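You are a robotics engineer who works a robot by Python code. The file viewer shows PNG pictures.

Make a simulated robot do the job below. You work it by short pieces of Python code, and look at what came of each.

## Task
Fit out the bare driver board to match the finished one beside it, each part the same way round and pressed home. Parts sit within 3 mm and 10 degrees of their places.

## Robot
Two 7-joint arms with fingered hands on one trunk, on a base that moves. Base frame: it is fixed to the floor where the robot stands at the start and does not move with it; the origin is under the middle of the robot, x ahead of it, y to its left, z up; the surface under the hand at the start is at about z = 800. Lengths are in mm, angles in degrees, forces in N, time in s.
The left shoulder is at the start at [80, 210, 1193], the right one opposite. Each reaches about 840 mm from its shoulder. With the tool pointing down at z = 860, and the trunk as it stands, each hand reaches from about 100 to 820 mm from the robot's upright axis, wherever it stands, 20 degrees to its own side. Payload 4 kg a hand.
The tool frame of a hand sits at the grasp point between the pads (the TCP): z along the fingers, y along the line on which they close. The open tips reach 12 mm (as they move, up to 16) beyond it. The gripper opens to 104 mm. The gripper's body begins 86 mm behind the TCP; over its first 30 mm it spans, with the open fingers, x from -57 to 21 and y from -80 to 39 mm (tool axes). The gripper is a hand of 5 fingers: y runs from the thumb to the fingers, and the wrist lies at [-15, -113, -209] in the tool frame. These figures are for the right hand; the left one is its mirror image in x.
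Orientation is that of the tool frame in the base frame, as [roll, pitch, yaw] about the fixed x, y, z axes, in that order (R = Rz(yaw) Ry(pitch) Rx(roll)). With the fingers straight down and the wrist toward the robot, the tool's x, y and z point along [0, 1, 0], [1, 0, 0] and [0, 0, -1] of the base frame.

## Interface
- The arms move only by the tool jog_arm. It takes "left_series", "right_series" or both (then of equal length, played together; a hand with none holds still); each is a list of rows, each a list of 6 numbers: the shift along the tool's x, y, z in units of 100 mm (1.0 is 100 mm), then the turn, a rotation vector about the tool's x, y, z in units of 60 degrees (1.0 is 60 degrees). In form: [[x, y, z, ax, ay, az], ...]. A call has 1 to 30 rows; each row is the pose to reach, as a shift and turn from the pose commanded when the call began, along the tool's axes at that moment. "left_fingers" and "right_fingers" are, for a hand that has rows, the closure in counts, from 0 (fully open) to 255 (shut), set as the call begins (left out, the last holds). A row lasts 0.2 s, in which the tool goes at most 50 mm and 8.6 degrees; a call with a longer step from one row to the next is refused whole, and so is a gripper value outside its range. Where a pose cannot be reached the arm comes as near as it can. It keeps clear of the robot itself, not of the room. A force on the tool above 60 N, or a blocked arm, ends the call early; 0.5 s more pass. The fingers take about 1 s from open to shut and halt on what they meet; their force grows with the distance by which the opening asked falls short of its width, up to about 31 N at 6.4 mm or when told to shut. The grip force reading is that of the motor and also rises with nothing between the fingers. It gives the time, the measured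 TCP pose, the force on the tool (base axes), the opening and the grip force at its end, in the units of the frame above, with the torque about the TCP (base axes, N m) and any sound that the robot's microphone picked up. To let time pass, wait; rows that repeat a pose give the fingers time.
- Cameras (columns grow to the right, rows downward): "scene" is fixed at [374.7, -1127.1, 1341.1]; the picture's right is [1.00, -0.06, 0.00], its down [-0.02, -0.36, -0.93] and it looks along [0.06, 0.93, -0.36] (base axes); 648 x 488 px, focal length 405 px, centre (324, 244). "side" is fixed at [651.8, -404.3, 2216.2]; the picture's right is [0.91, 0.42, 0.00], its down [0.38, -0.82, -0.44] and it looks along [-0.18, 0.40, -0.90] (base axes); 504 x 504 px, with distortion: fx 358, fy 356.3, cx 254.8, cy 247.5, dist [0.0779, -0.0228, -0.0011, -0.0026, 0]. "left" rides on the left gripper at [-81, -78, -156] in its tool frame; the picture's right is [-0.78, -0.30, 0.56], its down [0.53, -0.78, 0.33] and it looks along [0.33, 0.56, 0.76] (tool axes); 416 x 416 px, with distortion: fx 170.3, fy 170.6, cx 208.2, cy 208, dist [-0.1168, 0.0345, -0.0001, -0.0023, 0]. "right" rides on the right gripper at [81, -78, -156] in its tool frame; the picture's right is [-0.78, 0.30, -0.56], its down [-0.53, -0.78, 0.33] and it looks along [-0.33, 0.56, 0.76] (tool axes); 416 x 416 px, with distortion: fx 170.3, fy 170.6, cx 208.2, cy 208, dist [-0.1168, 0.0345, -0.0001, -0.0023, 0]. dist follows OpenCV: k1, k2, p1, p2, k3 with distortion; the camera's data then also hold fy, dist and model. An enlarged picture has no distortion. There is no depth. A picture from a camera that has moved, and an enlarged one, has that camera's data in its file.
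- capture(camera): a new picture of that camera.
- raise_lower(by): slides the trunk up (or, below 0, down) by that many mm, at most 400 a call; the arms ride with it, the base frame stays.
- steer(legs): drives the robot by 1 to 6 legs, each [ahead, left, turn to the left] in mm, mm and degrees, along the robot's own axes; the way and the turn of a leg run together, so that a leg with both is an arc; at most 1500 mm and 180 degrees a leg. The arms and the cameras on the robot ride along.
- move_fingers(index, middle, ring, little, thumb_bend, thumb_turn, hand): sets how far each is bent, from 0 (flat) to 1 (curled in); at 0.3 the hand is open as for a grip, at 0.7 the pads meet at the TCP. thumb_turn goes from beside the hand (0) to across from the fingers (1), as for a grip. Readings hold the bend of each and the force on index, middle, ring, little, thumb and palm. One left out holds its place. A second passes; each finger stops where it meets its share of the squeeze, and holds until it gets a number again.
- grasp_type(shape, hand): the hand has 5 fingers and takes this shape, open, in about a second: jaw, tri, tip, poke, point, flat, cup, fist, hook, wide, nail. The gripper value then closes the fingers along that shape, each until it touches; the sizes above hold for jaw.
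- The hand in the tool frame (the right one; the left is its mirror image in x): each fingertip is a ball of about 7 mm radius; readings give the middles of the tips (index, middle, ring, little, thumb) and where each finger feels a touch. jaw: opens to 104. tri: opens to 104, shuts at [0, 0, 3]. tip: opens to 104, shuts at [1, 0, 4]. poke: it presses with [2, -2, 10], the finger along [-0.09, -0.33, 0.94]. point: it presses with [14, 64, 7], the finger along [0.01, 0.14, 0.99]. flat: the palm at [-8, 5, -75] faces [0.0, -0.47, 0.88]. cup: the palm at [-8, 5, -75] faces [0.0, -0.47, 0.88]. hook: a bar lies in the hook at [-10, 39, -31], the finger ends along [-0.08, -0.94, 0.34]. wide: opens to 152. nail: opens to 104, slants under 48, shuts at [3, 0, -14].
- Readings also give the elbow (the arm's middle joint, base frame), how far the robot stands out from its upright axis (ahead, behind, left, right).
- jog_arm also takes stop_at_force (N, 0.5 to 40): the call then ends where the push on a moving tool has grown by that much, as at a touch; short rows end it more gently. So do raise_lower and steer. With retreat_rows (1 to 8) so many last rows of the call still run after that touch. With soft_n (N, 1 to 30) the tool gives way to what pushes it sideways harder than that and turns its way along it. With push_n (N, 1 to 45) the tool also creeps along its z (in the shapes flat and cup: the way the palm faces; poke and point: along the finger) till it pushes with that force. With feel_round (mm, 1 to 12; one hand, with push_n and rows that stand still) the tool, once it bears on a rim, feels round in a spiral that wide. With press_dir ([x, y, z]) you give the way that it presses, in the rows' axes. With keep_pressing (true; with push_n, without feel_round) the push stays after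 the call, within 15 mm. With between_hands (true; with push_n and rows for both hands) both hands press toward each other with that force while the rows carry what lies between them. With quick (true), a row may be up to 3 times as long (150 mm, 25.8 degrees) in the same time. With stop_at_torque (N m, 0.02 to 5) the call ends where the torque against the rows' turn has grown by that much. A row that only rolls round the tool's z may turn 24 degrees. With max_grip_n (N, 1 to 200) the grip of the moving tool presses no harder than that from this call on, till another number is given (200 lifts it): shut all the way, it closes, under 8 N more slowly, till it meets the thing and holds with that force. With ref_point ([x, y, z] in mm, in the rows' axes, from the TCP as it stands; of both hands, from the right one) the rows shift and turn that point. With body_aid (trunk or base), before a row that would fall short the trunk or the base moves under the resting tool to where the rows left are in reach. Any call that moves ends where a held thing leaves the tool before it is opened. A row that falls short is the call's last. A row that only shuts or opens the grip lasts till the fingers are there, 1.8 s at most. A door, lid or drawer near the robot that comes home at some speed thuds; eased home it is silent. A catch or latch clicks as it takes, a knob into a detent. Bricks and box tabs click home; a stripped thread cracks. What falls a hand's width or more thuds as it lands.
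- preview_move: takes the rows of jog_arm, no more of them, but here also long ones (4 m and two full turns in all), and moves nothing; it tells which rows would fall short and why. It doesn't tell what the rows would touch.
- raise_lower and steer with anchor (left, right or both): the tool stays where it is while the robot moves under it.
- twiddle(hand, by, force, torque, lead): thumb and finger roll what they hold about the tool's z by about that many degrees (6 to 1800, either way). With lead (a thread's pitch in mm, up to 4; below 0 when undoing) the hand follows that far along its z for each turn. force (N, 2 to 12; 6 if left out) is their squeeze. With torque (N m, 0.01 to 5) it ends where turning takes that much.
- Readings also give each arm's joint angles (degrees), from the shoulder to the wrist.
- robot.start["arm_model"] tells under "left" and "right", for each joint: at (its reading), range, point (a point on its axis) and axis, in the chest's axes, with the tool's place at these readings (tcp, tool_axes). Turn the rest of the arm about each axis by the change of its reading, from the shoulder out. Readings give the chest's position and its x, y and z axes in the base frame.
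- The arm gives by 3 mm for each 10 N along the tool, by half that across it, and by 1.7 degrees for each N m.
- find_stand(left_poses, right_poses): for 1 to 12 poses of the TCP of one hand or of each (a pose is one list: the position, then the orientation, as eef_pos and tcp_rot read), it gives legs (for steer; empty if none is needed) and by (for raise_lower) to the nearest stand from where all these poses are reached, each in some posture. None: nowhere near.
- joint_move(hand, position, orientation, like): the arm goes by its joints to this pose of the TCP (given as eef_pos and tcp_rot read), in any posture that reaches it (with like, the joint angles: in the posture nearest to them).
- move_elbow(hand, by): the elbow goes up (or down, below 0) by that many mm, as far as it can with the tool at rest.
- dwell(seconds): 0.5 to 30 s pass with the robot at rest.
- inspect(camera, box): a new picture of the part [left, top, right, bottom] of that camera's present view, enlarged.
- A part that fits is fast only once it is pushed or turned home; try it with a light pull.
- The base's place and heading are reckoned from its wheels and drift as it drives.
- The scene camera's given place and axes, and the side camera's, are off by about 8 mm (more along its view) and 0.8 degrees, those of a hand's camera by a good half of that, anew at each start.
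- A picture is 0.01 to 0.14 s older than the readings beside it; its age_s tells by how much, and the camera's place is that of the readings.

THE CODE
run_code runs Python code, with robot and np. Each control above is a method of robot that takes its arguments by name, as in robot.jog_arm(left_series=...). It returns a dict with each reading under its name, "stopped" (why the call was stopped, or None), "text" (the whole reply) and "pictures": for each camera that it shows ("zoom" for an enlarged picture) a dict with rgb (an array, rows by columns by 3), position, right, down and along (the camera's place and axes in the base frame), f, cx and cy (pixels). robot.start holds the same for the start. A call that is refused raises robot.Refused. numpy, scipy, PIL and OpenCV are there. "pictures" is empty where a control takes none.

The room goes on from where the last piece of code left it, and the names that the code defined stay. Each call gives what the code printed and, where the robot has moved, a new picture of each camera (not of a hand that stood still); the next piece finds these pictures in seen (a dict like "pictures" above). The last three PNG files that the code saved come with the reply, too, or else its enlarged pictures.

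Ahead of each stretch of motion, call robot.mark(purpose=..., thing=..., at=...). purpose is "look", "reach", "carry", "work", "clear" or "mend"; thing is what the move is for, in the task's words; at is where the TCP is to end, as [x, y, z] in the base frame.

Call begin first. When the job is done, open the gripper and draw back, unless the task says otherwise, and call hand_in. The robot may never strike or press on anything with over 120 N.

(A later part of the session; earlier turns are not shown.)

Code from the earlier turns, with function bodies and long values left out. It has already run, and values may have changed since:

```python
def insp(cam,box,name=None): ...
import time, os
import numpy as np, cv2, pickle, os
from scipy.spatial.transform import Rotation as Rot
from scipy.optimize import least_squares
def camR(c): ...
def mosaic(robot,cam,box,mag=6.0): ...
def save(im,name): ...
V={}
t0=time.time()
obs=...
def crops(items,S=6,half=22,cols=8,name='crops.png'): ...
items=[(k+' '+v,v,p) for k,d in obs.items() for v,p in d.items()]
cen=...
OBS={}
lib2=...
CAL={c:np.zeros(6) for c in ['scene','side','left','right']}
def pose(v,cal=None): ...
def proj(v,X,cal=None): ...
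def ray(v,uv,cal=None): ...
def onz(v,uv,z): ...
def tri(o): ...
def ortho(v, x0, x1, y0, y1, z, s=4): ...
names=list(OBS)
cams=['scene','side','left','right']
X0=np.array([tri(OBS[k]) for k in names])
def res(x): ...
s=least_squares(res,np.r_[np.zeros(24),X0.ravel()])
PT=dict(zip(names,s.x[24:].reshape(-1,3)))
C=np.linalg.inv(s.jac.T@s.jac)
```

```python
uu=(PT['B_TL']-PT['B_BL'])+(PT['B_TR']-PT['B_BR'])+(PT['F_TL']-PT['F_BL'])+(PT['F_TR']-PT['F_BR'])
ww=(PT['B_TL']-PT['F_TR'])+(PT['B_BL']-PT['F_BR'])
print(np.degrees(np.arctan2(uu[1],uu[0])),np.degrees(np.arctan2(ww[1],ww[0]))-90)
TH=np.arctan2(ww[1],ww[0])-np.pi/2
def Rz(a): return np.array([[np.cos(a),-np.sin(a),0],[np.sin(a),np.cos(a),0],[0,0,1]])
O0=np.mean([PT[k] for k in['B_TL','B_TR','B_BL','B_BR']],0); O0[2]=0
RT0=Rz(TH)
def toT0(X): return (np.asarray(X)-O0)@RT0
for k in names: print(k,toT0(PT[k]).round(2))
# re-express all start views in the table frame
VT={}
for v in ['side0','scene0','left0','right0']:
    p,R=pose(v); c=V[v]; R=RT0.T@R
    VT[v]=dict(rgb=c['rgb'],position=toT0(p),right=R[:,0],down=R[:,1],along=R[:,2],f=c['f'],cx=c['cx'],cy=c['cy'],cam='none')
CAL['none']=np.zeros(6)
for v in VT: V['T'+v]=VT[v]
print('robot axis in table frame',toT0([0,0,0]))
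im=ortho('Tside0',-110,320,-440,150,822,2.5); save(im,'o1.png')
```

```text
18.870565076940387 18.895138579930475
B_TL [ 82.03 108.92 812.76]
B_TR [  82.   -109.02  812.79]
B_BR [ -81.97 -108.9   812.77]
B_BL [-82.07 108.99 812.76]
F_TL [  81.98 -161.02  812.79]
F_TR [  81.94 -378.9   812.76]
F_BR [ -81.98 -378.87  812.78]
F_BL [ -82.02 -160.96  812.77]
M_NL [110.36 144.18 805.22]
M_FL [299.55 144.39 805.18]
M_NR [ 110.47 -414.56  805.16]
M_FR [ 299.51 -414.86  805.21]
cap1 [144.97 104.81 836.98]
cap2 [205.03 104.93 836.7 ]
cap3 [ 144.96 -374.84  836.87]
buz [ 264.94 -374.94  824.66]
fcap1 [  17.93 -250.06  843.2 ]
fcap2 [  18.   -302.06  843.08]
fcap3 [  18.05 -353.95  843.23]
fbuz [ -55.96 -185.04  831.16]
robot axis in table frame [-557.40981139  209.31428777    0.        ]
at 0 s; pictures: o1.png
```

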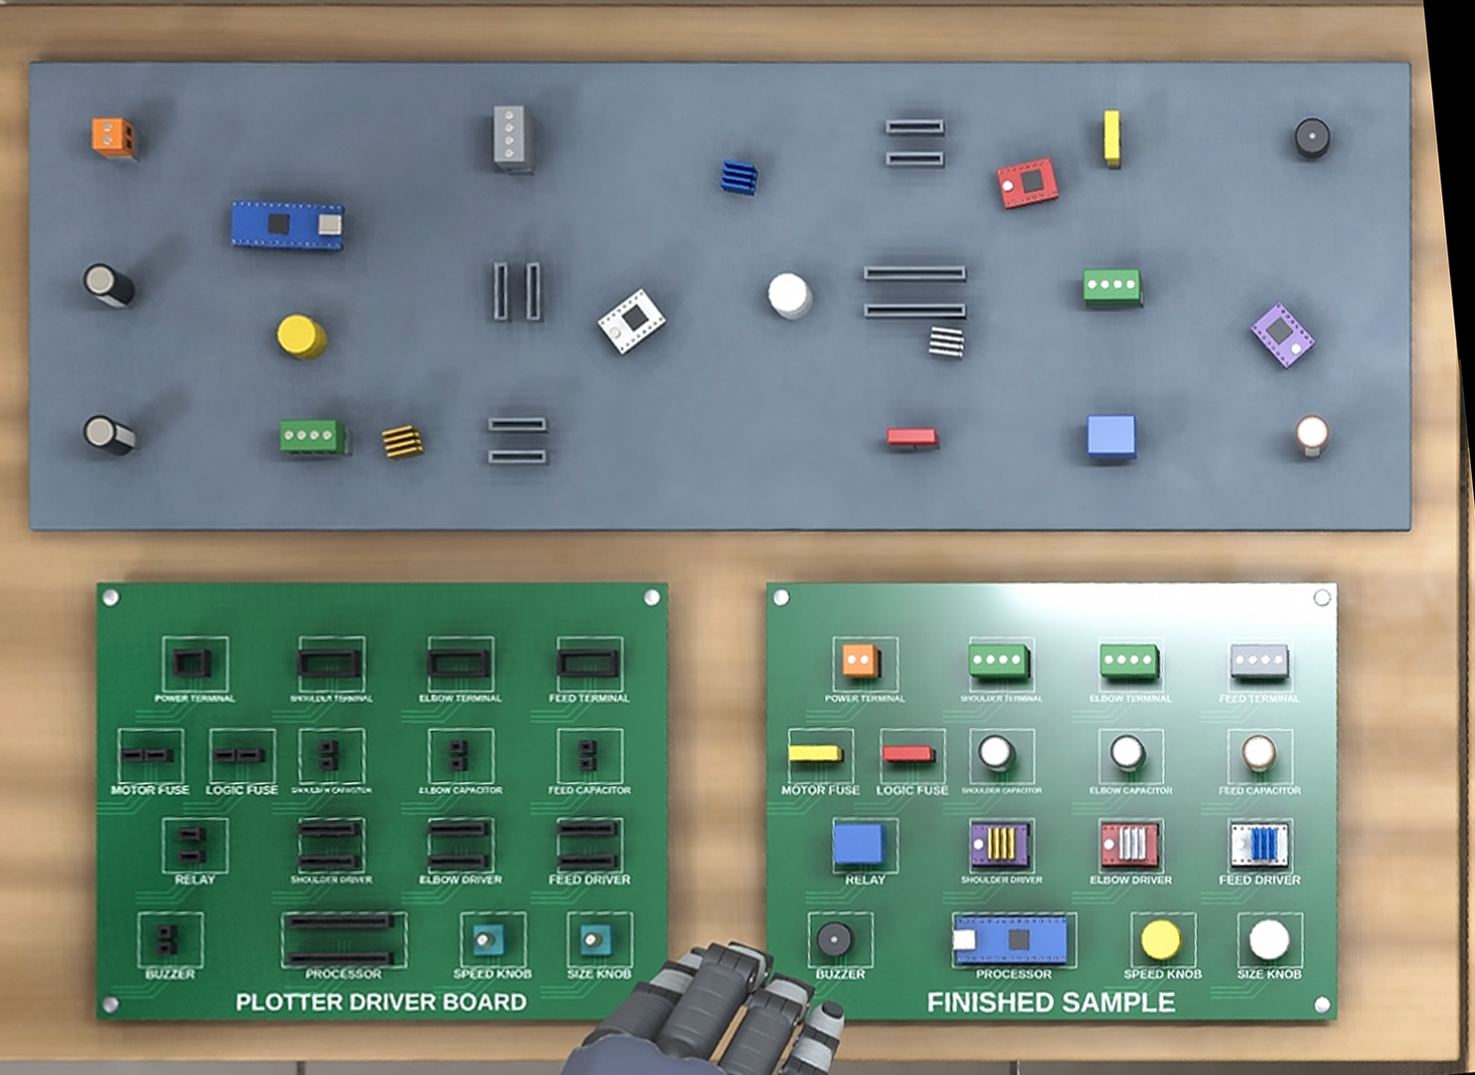

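```python
def patch(v,X,size=40,px=240,up=None):
    # virtual camera looking straight at X, world z up
    c=V[v] if isinstance(v,str) else v
    p,R=pose(c); X=np.array(X,float); a=X-p; D=np.linalg.norm(a); a/=D
    upv=np.array([0,0,1.]) if abs(a[2])<0.9 else np.array([1.,0,0])
    if up is not None: upv=np.array(up,float)
    r=np.cross(a,upv); r/=np.linalg.norm(r); d=np.cross(a,r)
    g=(np.arange(px)+0.5-px/2)*size/px
    P=X+g[None,:,None]*r+g[:,None,None]*d
    uv=(proj(c,P)-0.5).astype(np.float32)
    im=cv2.remap(c['rgb'],uv[...,0],uv[...,1],cv2.INTER_CUBIC)
    return dict(rgb=im,position=p,right=r,down=d,along=a,f=D*px/size,cx=px/2,cy=px/2,cam='none')
def grid(ims,cols,name):
    ims=[i['rgb'] if isinstance(i,dict) else i for i in ims]
    while len(ims)%cols: ims.append(np.zeros_like(ims[0]))
    save(np.vstack([np.hstack(ims[i:i+cols]) for i in range(0,len(ims),cols)]),name)
def lab(im,t):
    im=np.ascontiguousarray(im['rgb'] if isinstance(im,dict) else im); cv2.putText(im,t,(2,12),0,0.42,(255,255,0),1); return im
SOCK=dict(power=(55,71),t_sh=(55,20),t_el=(55,-32),t_fe=(55,-84),fuse_y=(18,89),fuse_r=(18,53),c_sh=(18,20),c_el=(18,-32),c_fe=(18,-84),
 relay=(-18,71),d_sh=(-18,20),d_el=(-18,-32),d_fe=(-18,-84),buzzer=(-56,85),proc=(-56,12),k_y=(-56,-45),k_w=(-56,-88))
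VS=['Tside0','Tscene0','Tright0','Tleft0']
ks=list(SOCK)
for n,kk in enumerate([ks[:6],ks[6:12],ks[12:]]):
    grid([lab(patch(v,[SOCK[k][0],SOCK[k][1]-270,826],50,260),k+' '+v) for v in VS for k in kk],len(kk),f'f{n}.png')
```

```text
at 0 s; pictures: f0.png, f1.png, f2.png
```

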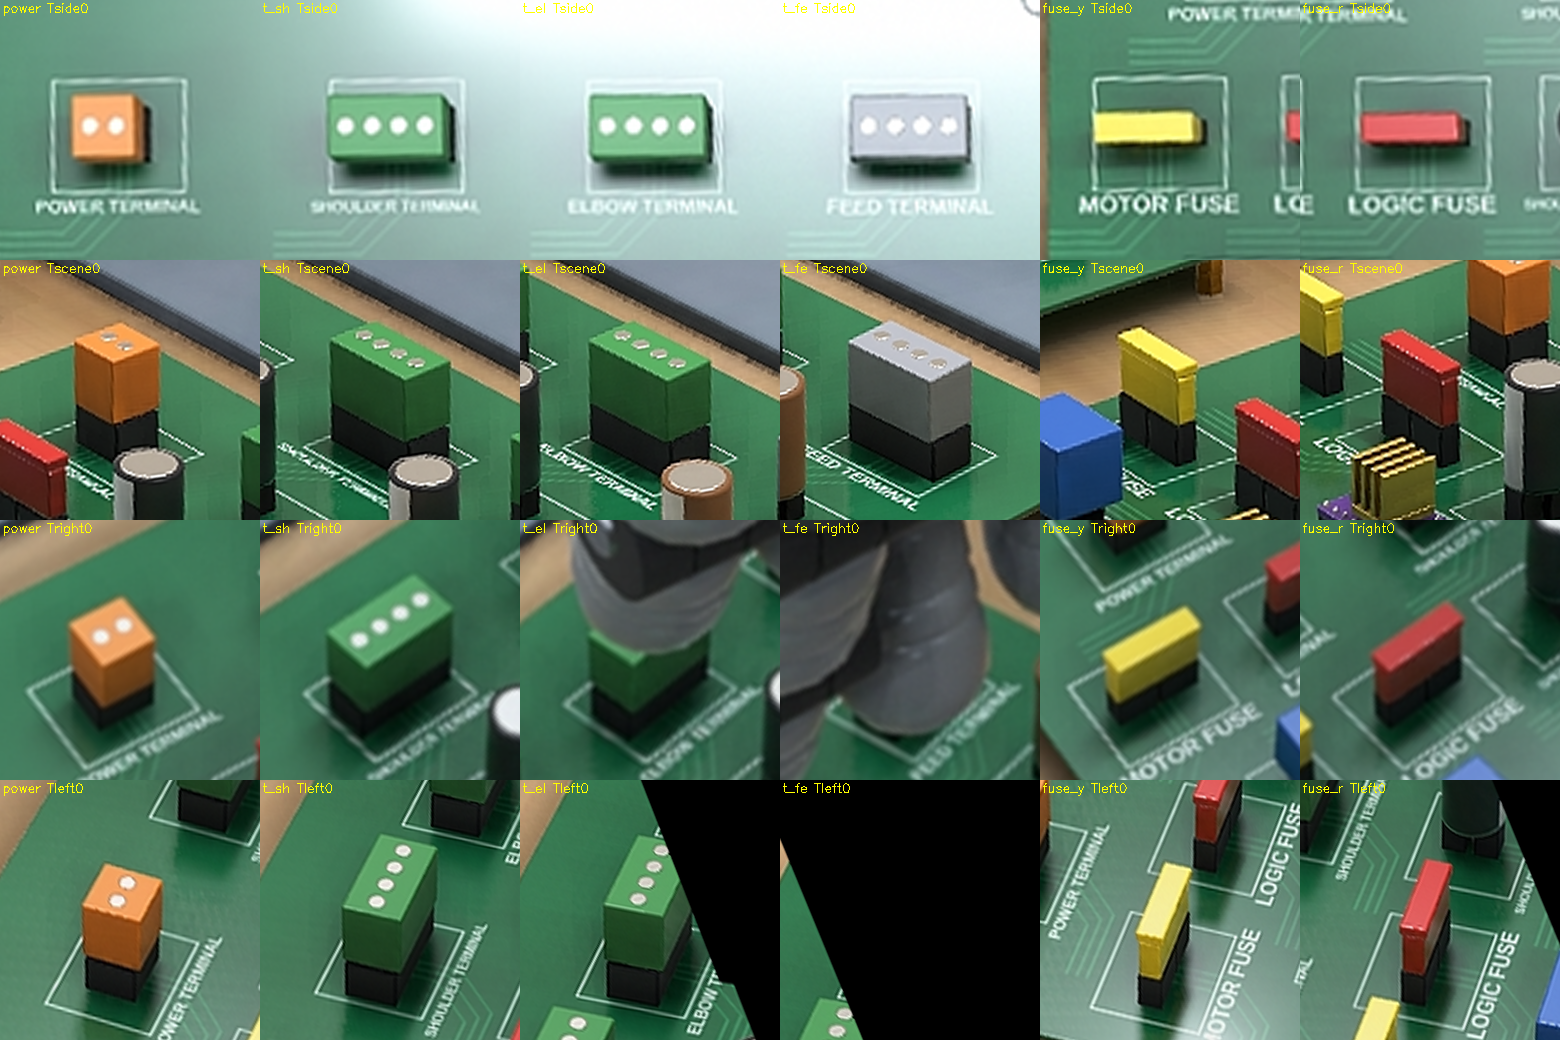

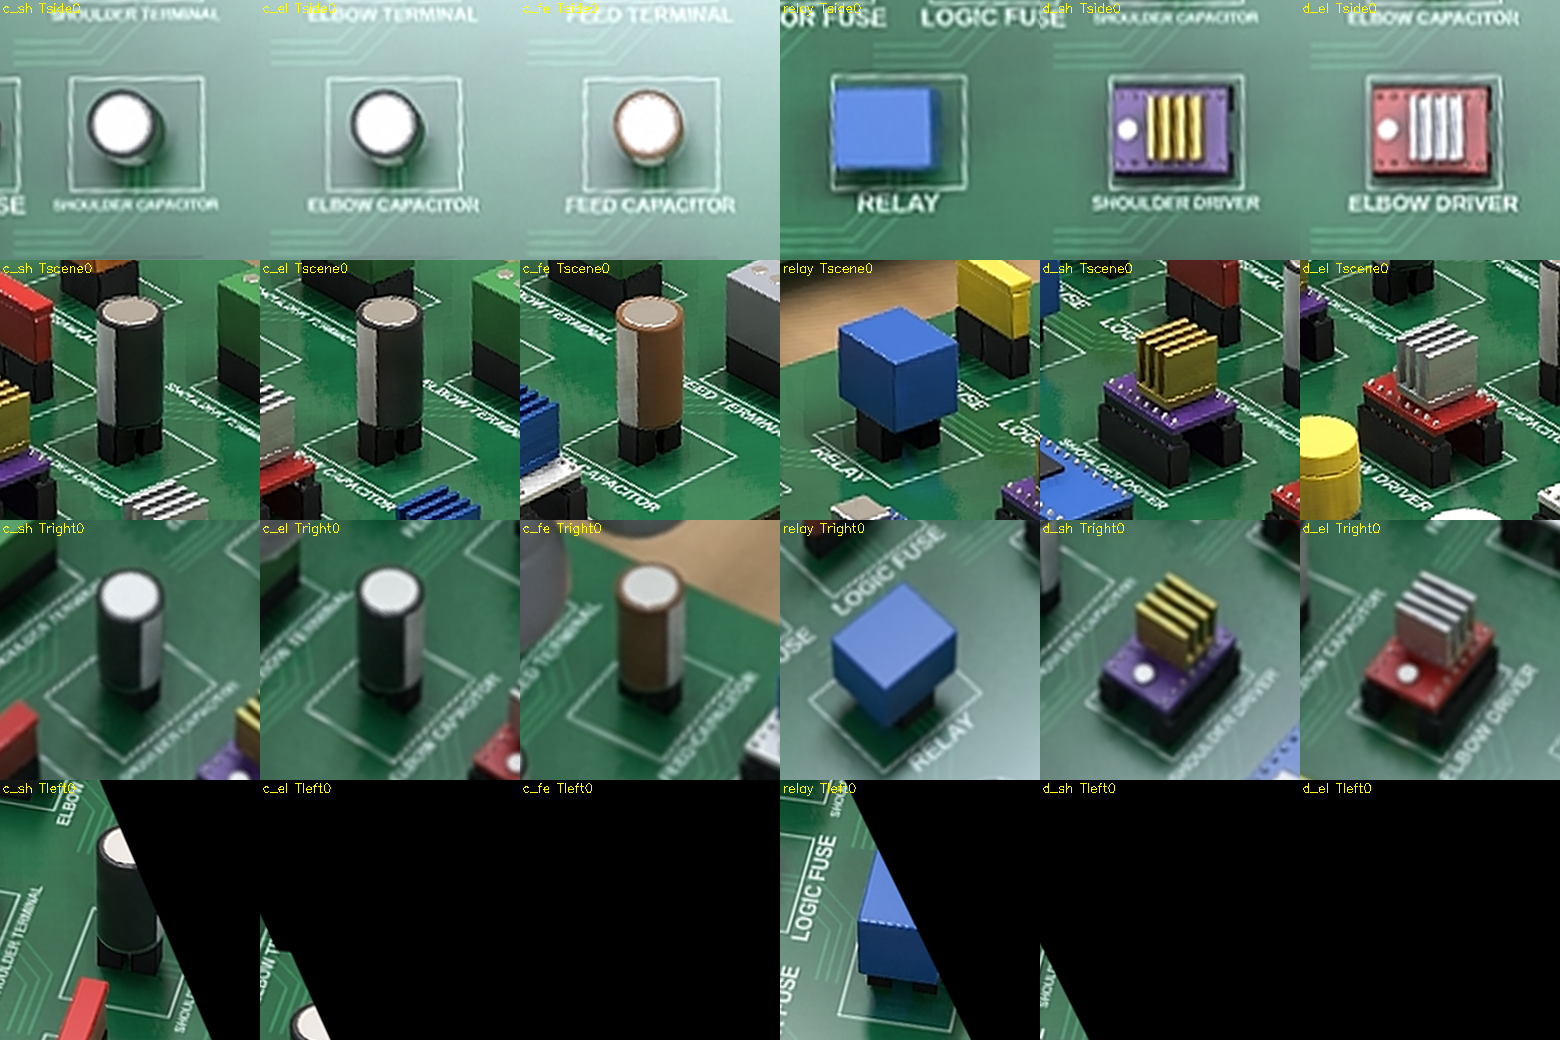

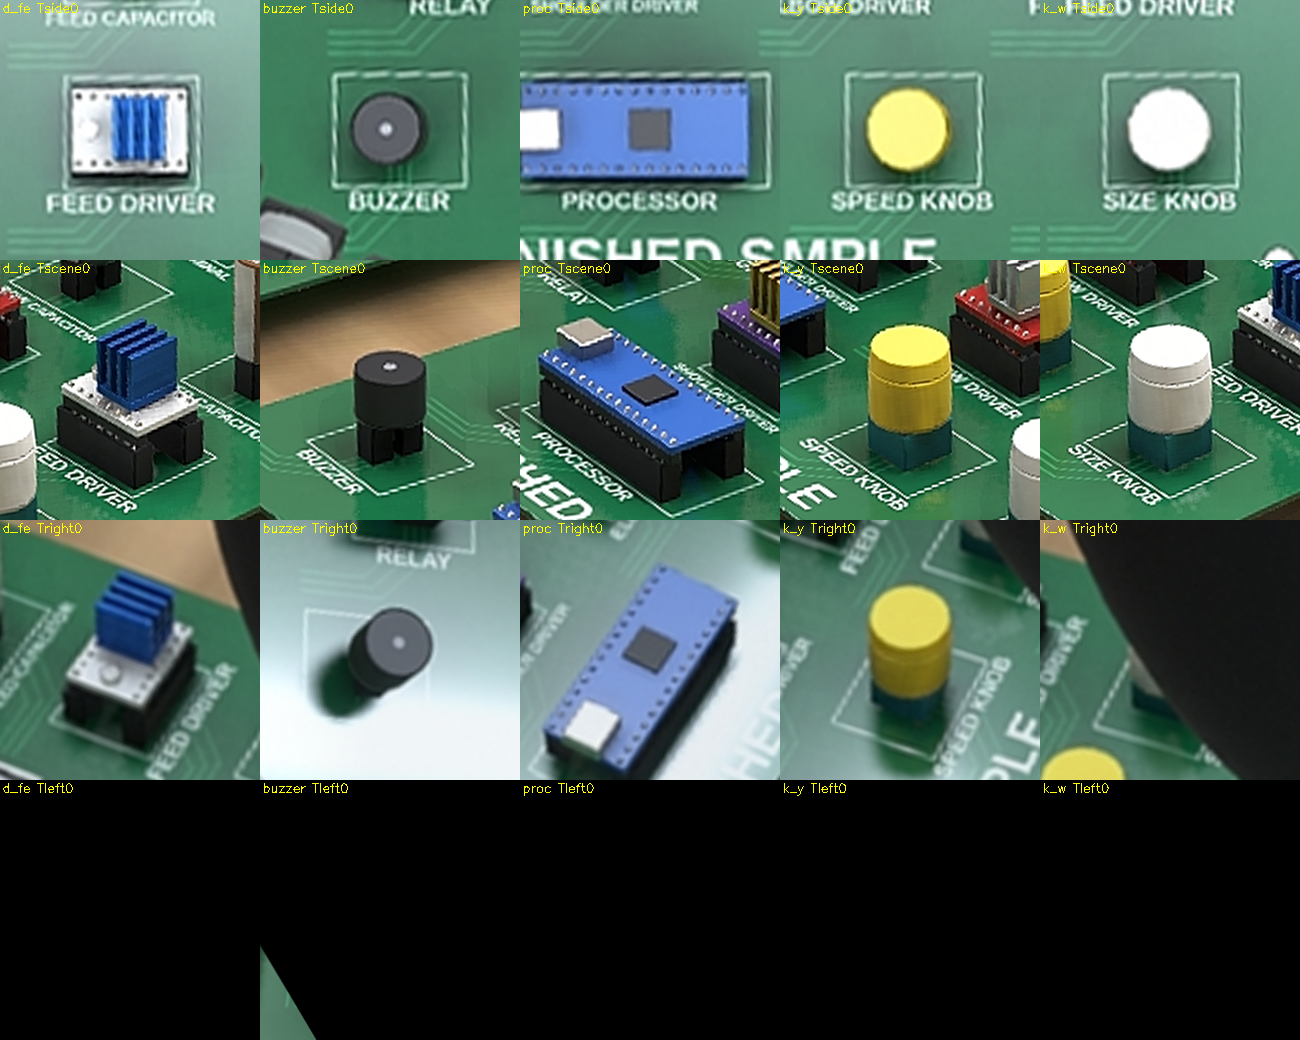

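```python
def o2t(px,py): return (320-py/2.5,150-px/2.5)
MAT=dict(power=(265,105),cap2=(205,105),cap1=(145,105),proc=o2t(288,224),k_y=o2t(300,336),tg1=(145,25),hs_g=o2t(404,441),t_fe=(265,-55),d_w=o2t(631,321),hs_b=o2t(739,177),k_w=o2t(789,295),
 fuse_r=(145,-215),hs_s=o2t(946,342),d_r=o2t(1027,183),fuse_y=(265,-295),tg2=(205,-295),relay=(145,-295),buzzer=(265,-375),d_p=o2t(1282,335),cap3=(145,-375))
ks=list(MAT)
for n,kk in enumerate([ks[:7],ks[7:14],ks[14:]]):
    grid([lab(patch(v,[MAT[k][0],MAT[k][1],817],50,230),k+' '+v) for v in VS for k in kk],len(kk),f'f{n}.png')
print(MAT)
```

```text
{'power': (265, 105), 'cap2': (205, 105), 'cap1': (145, 105), 'proc': (230.4, 34.8), 'k_y': (185.6, 30.0), 'tg1': (145, 25), 'hs_g': (143.6, -11.599999999999994), 't_fe': (265, -55), 'd_w': (191.6, -102.4), 'hs_b': (249.2, -145.60000000000002), 'k_w': (202.0, -165.60000000000002), 'fuse_r': (145, -215), 'hs_s': (183.2, -228.39999999999998), 'd_r': (246.8, -260.8), 'fuse_y': (265, -295), 'tg2': (205, -295), 'relay': (145, -295), 'buzzer': (265, -375), 'd_p': (186.0, -362.79999999999995), 'cap3': (145, -375)}
at 0 s; pictures: f0.png, f1.png, f2.png
```

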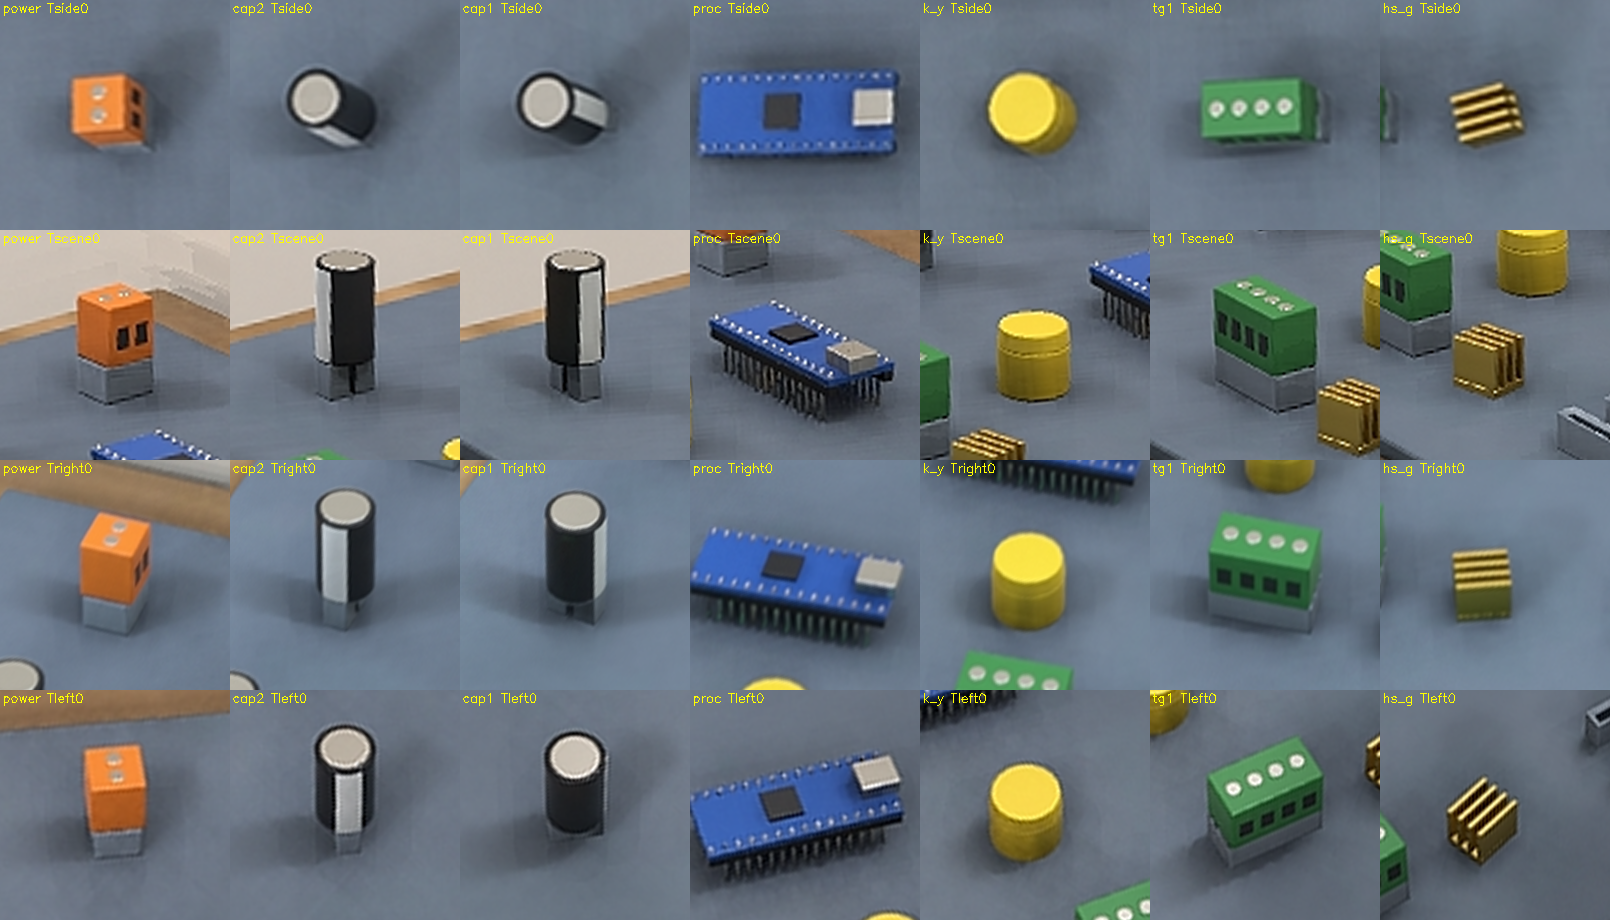

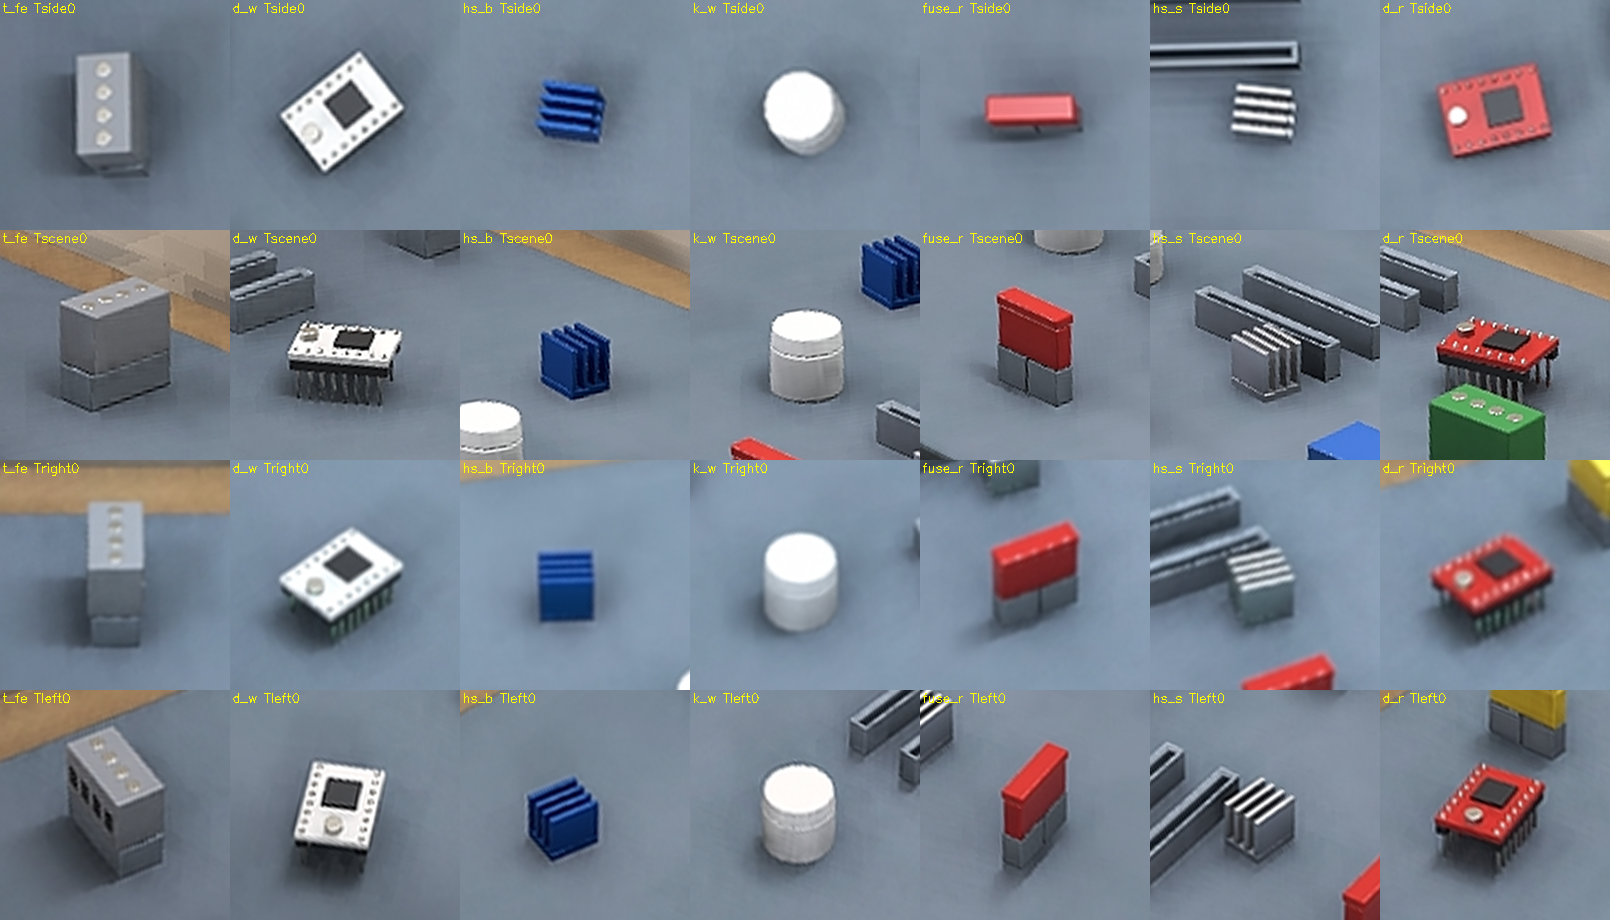

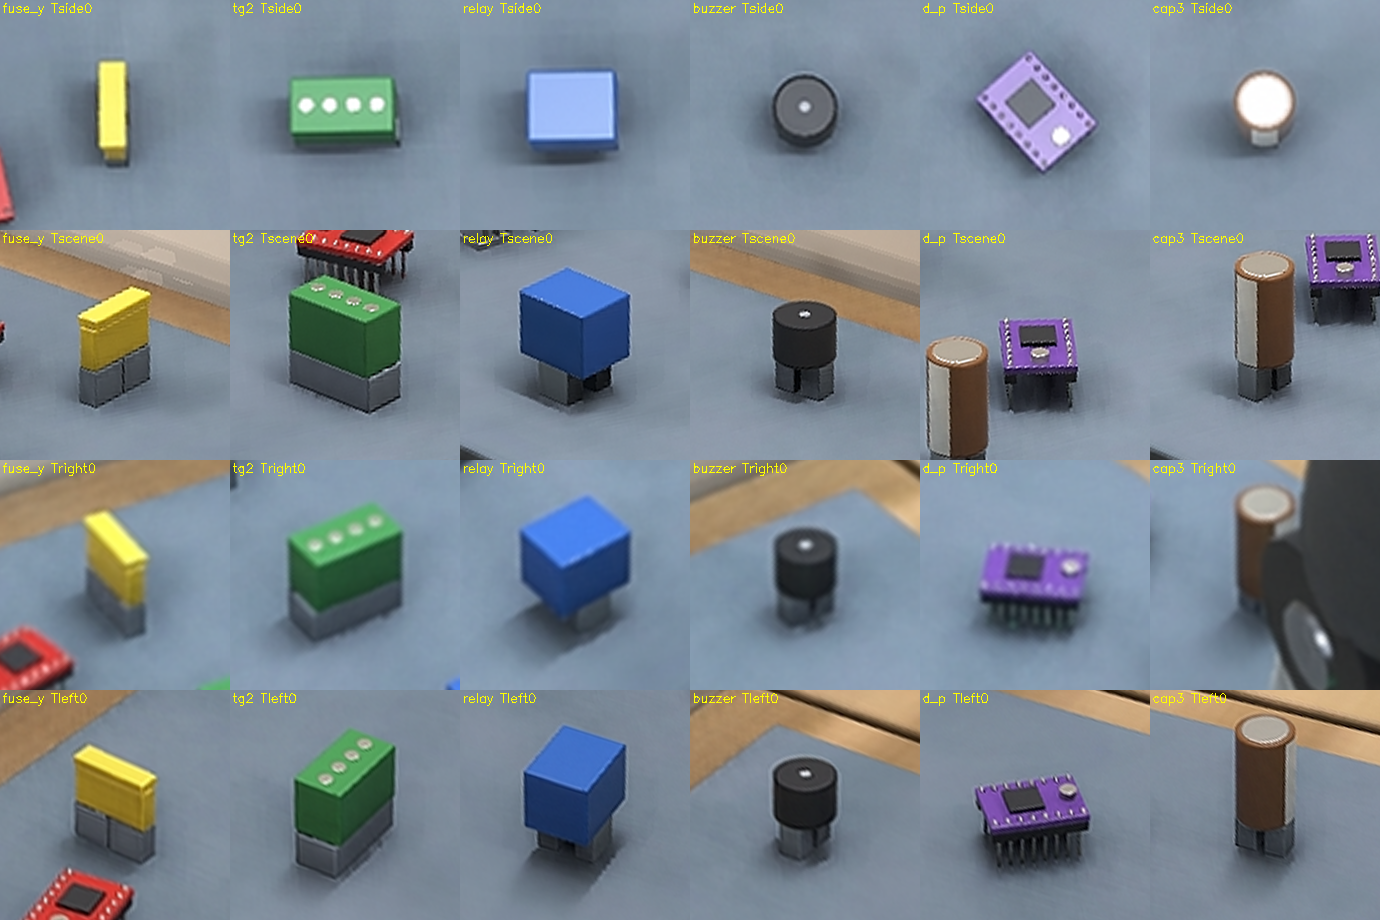

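```python
def full(cam):
    W0,H0={'scene':(648,488),'side':(504,504),'left':(416,416),'right':(416,416)}[cam]
    return mosaic(robot,cam,[0,0,W0,H0],mag=2)
for c in ['side','scene','right','left']: V[c+'F']=full(c)
def toTview(v):
    p,R=pose(v); c=V[v]; R=RT0.T@R
    return dict(rgb=c['rgb'],position=toT0(p),right=R[:,0],down=R[:,1],along=R[:,2],f=c['f'],cx=c['cx'],cy=c['cy'],cam='none')
for c in ['side','scene','right','left']: V['T'+c+'F']=toTview(c+'F')
def gridlines(im,x0,x1,y0,y1,s,step=100):
    im=np.ascontiguousarray(im)
    for x in range(int(np.ceil(x0/step))*step,int(x1),step):
        r=int((x1-x)*s); cv2.line(im,(0,r),(im.shape[1],r),(255,255,0) if x else (255,0,0),1); cv2.putText(im,str(x),(0,r-2),0,0.35,(255,0,0),1)
    for y in range(int(np.ceil(y0/step))*step,int(y1),step):
        r=int((y1-y)*s); cv2.line(im,(r,0),(r,im.shape[0]),(255,255,0) if y else (255,0,0),1); cv2.putText(im,str(y),(r+1,10),0,0.35,(255,0,0),1)
    return im
B=(-1000,400,-900,700)
grid([gridlines(ortho('T'+c+'F',*B,z,0.5),*B,0.5,200) for c,z in[('side',0),('side',800),('right',0),('scene',0)]],2,'map.png')
save(V['sceneF'],'sceneF.png'); save(V['rightF'],'rightF.png')
```

```text
at 0 s; pictures: map.png, sceneF.png, rightF.png
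```

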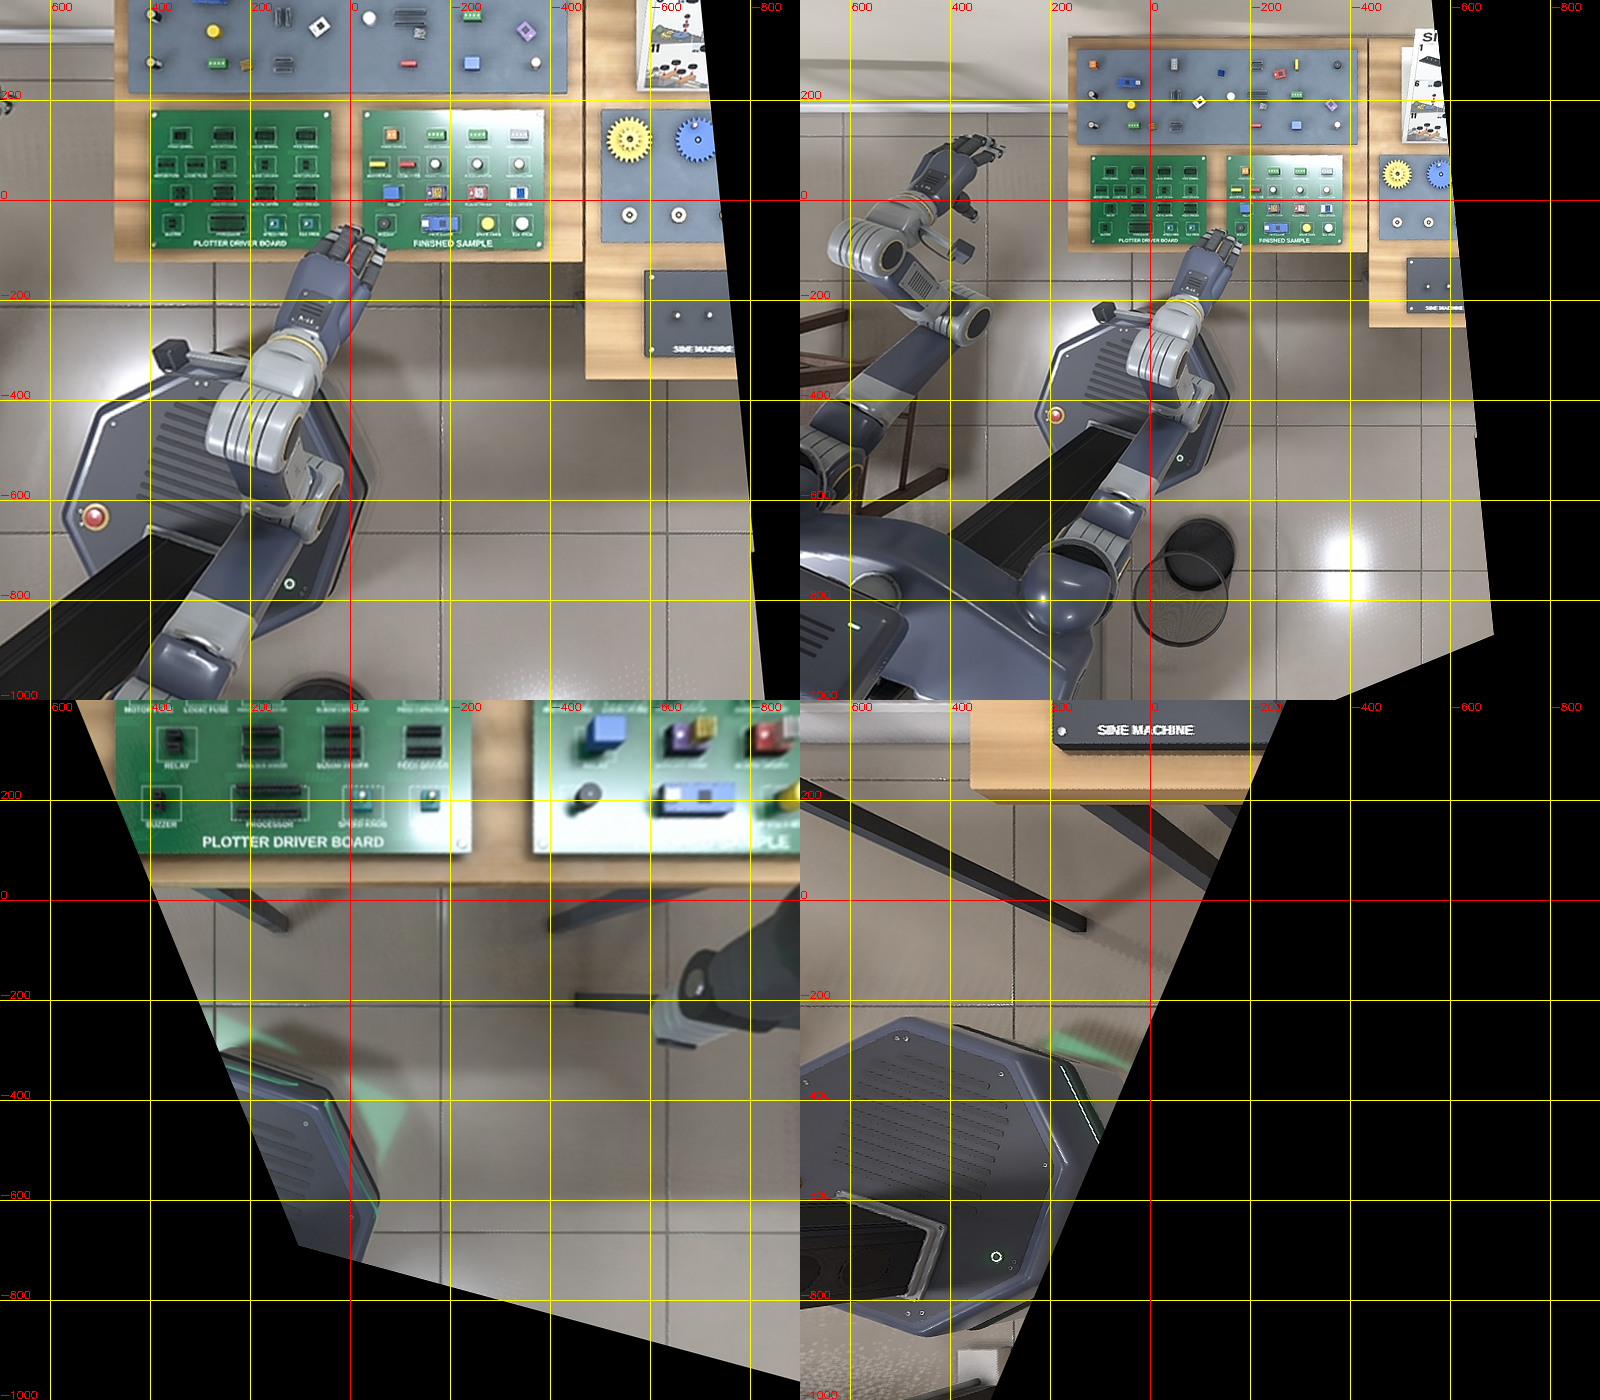

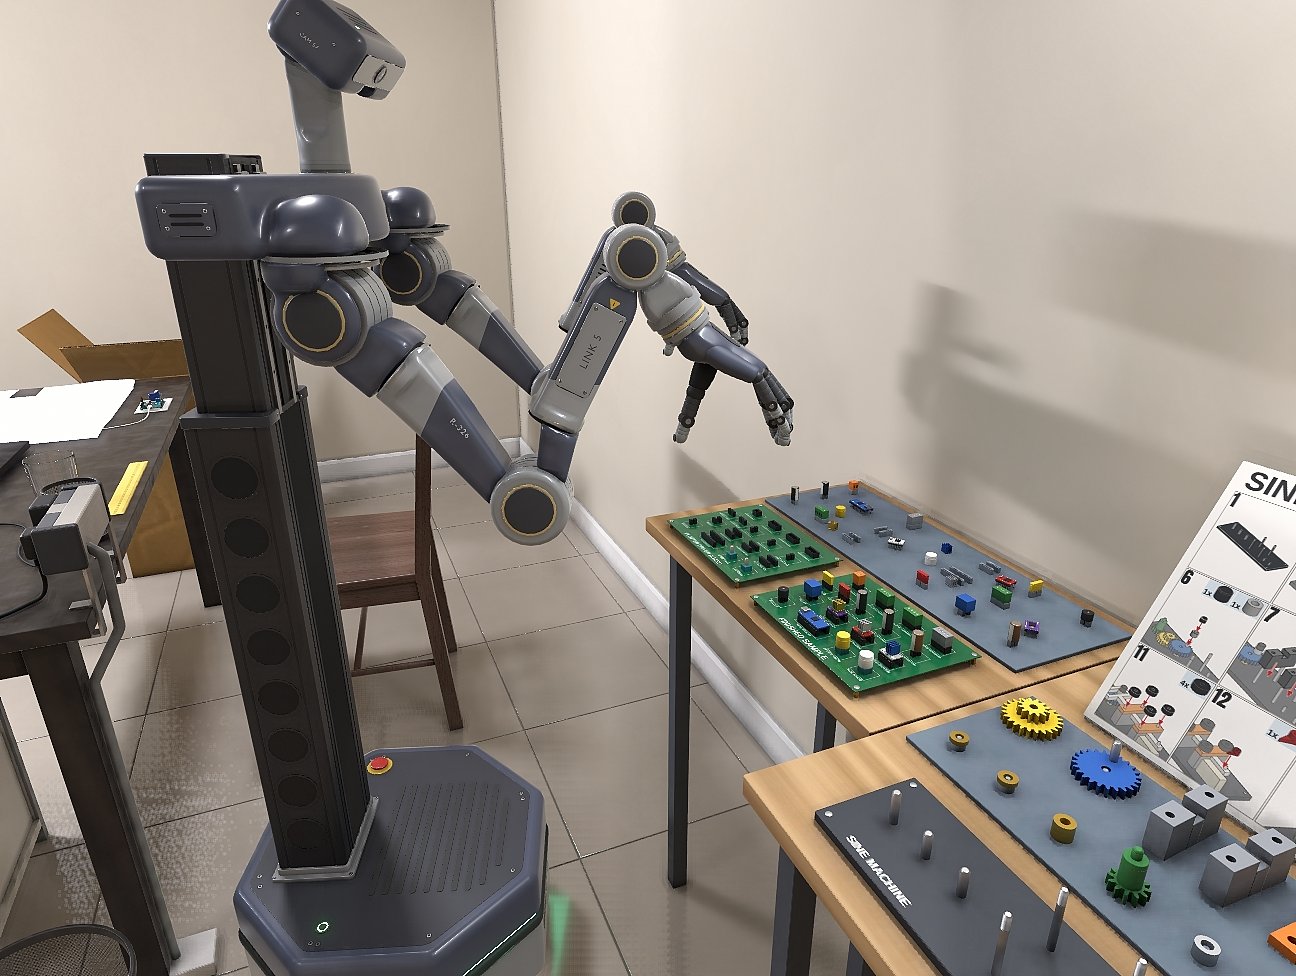

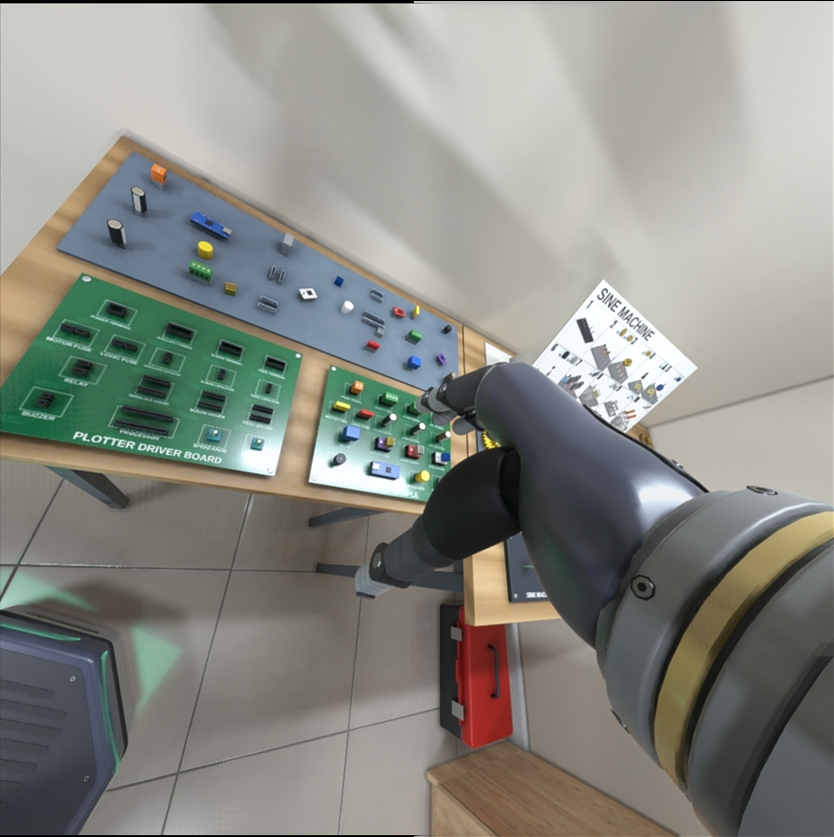

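```python
lib3=r'''
AM=robot.start['arm_model']
def rv(a,t):
    K=np.array([[0,-a[2],a[1]],[a[2],0,-a[0]],[-a[1],a[0],0]]); return np.eye(3)+np.sin(t)*K+(1-np.cos(t))*K@K
ARM={}
for h in AM:
    m=AM[h]; ax=np.array(m['axis'],float); ax/=np.linalg.norm(ax,axis=1)[:,None]
    u,s_,vt=np.linalg.svd(np.array(m['tool_axes'],float).T)
    ARM[h]=dict(at=np.array(m['at']),rng=np.array(m['range']),pt=np.array(m['point'],float),ax=ax,tcp=np.array(m['tcp'],float),R=u@vt)
def fk(h,q,jac=False):
    m=ARM[h]; R=np.eye(3); t=np.zeros(3); pts=[]; axs=[]
    for i in range(7):
        pts.append(R@m['pt'][i]+t); axs.append(R@m['ax'][i])
        Ri=rv(m['ax'][i],np.radians(q[i]-m['at'][i])); t=t+R@(m['pt'][i]-Ri@m['pt'][i]); R=R@Ri
    p=R@m['tcp']+t; Rt=R@m['R']
    if jac:
        axs=np.array(axs); pts=np.array(pts); J=np.vstack([np.cross(axs,p-pts).T,axs.T*200])
        return p,Rt,J,pts
    return p,Rt,np.array(pts)
def ik(h,p,R,q0,n=60,center=0.15):
    m=ARM[h]; q=np.array(q0,float); lo,hi=m['rng'].T; mid=(lo+hi)/2; half=(hi-lo)/2
    for it in range(n):
        pp,RR,J,pts=fk(h,q,True); e=np.r_[p-pp,200*Rot.from_matrix(R@RR.T).as_rotvec()]
        ne=np.linalg.norm(e)
        if ne>80: e=e*80/ne
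        Jp=J.T@np.linalg.inv(J@J.T+np.eye(6)*25); g=-((q-mid)/half)**5*center*(it<n-8)
        dq=Jp@e+(np.eye(7)-Jp@J)@g
        q=np.clip(q+np.degrees(dq),lo,hi)
    pp,RR,pts=fk(h,q); err=np.linalg.norm(np.r_[p-pp,200*Rot.from_matrix(R@RR.T).as_rotvec()])
    return q,err,np.min(np.minimum(q-lo,hi-q)),pts
def Rtool(psi):
    a=np.radians(psi); y=np.array([np.cos(a),np.sin(a),0]); z=np.array([0,0,-1.]); return np.array([np.cross(y,z),y,z]).T
'''
open('/workdir/lib3.py','w').write(lib3); exec(lib3)
def yawrange(h,P,stand,cz):
    out=[]
    p=Rz(-np.radians(stand[2]))@(np.array([P[0]-stand[0],P[1]-stand[1],P[2]-cz]))
    for sgn in(-1,1):
        q,e,mg,pts=ik(h,p,Rtool(-stand[2]),ARM[h]['at'],80); last=None
        if e>2: return None
        for psi in range(0,200,15):
            q,e,mg,pts=ik(h,p,Rtool(sgn*psi-stand[2]),q,30)
            if e>1.5 or mg<3: break
            last=sgn*psi
        out.append(last)
    return out
t0=time.time()
pts_=dict(proc_pl=(-56,12,825),buz_pl=(-56,85,828),tsh=(55,20,828),tfe=(55,-84,828),dfe=(-18,-84,825),power=(265,105,820),proc=(230,35,815),tg1=(145,25,820),t_fe=(265,-55,820),fuse_y=(265,-295,820),buzzer=(265,-375,820),d_p=(186,-363,815))
for stand in[(-290,-110,0)]:
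  for cz in(1250,1330,1400):
    print(stand,cz)
    for h in('left','right'): print(' ',h,{k:yawrange(h,P,stand,cz) for k,P in pts_.items()})
print(time.time()-t0)
```

```text
(-290, -110, 0) 1250
  left {'proc_pl': [-135, 195], 'buz_pl': [-150, 165], 'tsh': [-90, 60], 'tfe': [-195, 45], 'dfe': [-120, 30], 'power': [-105, 135], 'proc': [-150, 150], 'tg1': [-195, 180], 't_fe': [-120, 90], 'fuse_y': [-75, 15], 'buzzer': None, 'd_p': [-90, 0]}
  right {'proc_pl': [-15, 195], 'buz_pl': [-30, 195], 'tsh': [-120, 195], 'tfe': [-45, 195], 'dfe': [-30, 195], 'power': [0, 60], 'proc': [-45, 105], 'tg1': [-75, 150], 't_fe': [-60, 105], 'fuse_y': [-120, 120], 'buzzer': [-135, 105], 'd_p': [-180, 180]}
(-290, -110, 0) 1330
  left {'proc_pl': [-150, 180], 'buz_pl': [-150, 165], 'tsh': [-120, 90], 'tfe': [-195, 165], 'dfe': [-150, 60], 'power': [-90, 105], 'proc': [-105, 105], 'tg1': [-195, 165], 't_fe': [-90, 75], 'fuse_y': None, 'buzzer': None, 'd_p': None}
  right {'proc_pl': [-105, 195], 'buz_pl': [-60, 195], 'tsh': [-90, 165], 'tfe': [-135, 195], 'dfe': [-60, 195], 'power': None, 'proc': [-15, 75], 'tg1': [-45, 120], 't_fe': [-45, 75], 'fuse_y': [-105, 90], 'buzzer': [-105, 75], 'd_p': [-165, 150]}
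(-290, -110, 0) 1400
  left {'proc_pl': [-180, 180], 'buz_pl': [-60, 60], 'tsh': [-195, 180], 'tfe': [-195, 135], 'dfe': [-195, 150], 'power': [-60, 75], 'proc': [-90, 90], 'tg1': [-150, 135], 't_fe': [-75, 45], 'fuse_y': None, 'buzzer': None, 'd_p': None}
  right {'proc_pl': [-90, 195], 'buz_pl': [-30, 150], 'tsh': [-60, 135], 'tfe': [-120, 195], 'dfe': [-120, 195], 'power': None, 'proc': None, 'tg1': [-30, 105], 't_fe': [-15, 60], 'fuse_y': [-75, 60], 'buzzer': [-90, 60], 'd_p': [-120, 90]}
10.612199544906616
at 0 s; pictures: none, as the robot has not moved
```

```python
LOG=[]
def show(r,hands=('left','right')):
    print('t',r['time'],'stopped',r['stopped'])
    for h in hands:
        print(h,'pos',r[h+'_eef_pos'],'rot',r[h+'_tcp_rot'],'F',r[h+'_force'],'T',r[h+'_wrist_torque'],'w',r[h+'_gripper_width'],'gf',r[h+'_gripper_force'])
        print('   tips',r[h+'_fingertips'],'ff',r[h+'_finger forces'],'bend',r[h+'_bend'])
        print('   q',r[h+'_joint angles'],'elbow',r[h+'_elbow'],'chest',r['chest position'])
robot.mark(purpose='reach',thing='parts on the mat',at=[526.8,-205.7,1160.0])
r=robot.grasp_type(shape='tip',hand='right'); LOG.append(r)
r=robot.grasp_type(shape='tip',hand='left'); LOG.append(r)
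r=robot.raise_lower(by=120); LOG.append(r)
print(r['text'])
```

```text
time: 3.8
left_eef_pos: [544.6, 171.5, 1182.5]
left_tcp_rot: [-179.8, 0.0, 90.0]
left_force: [-0.5, 0.1, 0.0]
left_wrist_torque: [0.02, -0.01, 0.0]
left_gripper_width: 103.7
left_gripper_force: 0.1
left_shape: tip
left_bend: [0.3, 0.93, 0.95, 0.96, 0.3, 0.97]
left_finger forces: [0.0, 0.0, 0.1, 0.0, 0.1, 0.0]
left_fingertips: [[-1.3, 58.6, 2.0], [8.8, -3.3, -46.9], [25.4, -6.9, -54.5], [36.3, -8.7, -61.8], [-0.6, -59.4, 1.9]]
left_joint angles: [-7.4, 53.5, 4.5, 99.2, -6.3, -115.4, -1.2]
left_elbow: [307.6, 178.4, 1119.1]
right_eef_pos: [526.3, -207.5, 1159.5]
right_tcp_rot: [-179.9, 0.0, 90.1]
right_force: [0.4, -0.2, 0.7]
right_wrist_torque: [0.01, 0.0, -0.01]
right_gripper_width: 104.1
right_gripper_force: 0.0
right_shape: tip
right_bend: [0.3, 0.93, 0.95, 0.96, 0.3, 0.97]
right_finger forces: [0.1, 0.1, 0.0, 0.1, 0.0, 0.0]
right_fingertips: [[0.9, 58.5, 2.2], [-8.5, -3.1, -47.6], [-25.6, -6.9, -55.1], [-36.6, -9.2, -62.0], [0.1, -60.3, 2.1]]
right_joint angles: [6.1, 47.6, -5.1, 104.7, 5.1, -115.0, 2.3]
right_elbow: [287.1, -232.5, 1097.9]
trunk travel left (down, up): [-688.0, 152.0]
robot x, y, heading: [0.9, 0.5, -0.1]
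stands out: [613.0, 270.0, 282.0, 282.0]
chest position: [3.7, -0.5, 1313.1]
chest axes: [[1.0, 0.0, -0.0029], [0.0, 1.0, 0.0002], [0.0029, -0.0002, 1.0]]
at 4 s; pictures: scene, right, left, side
```

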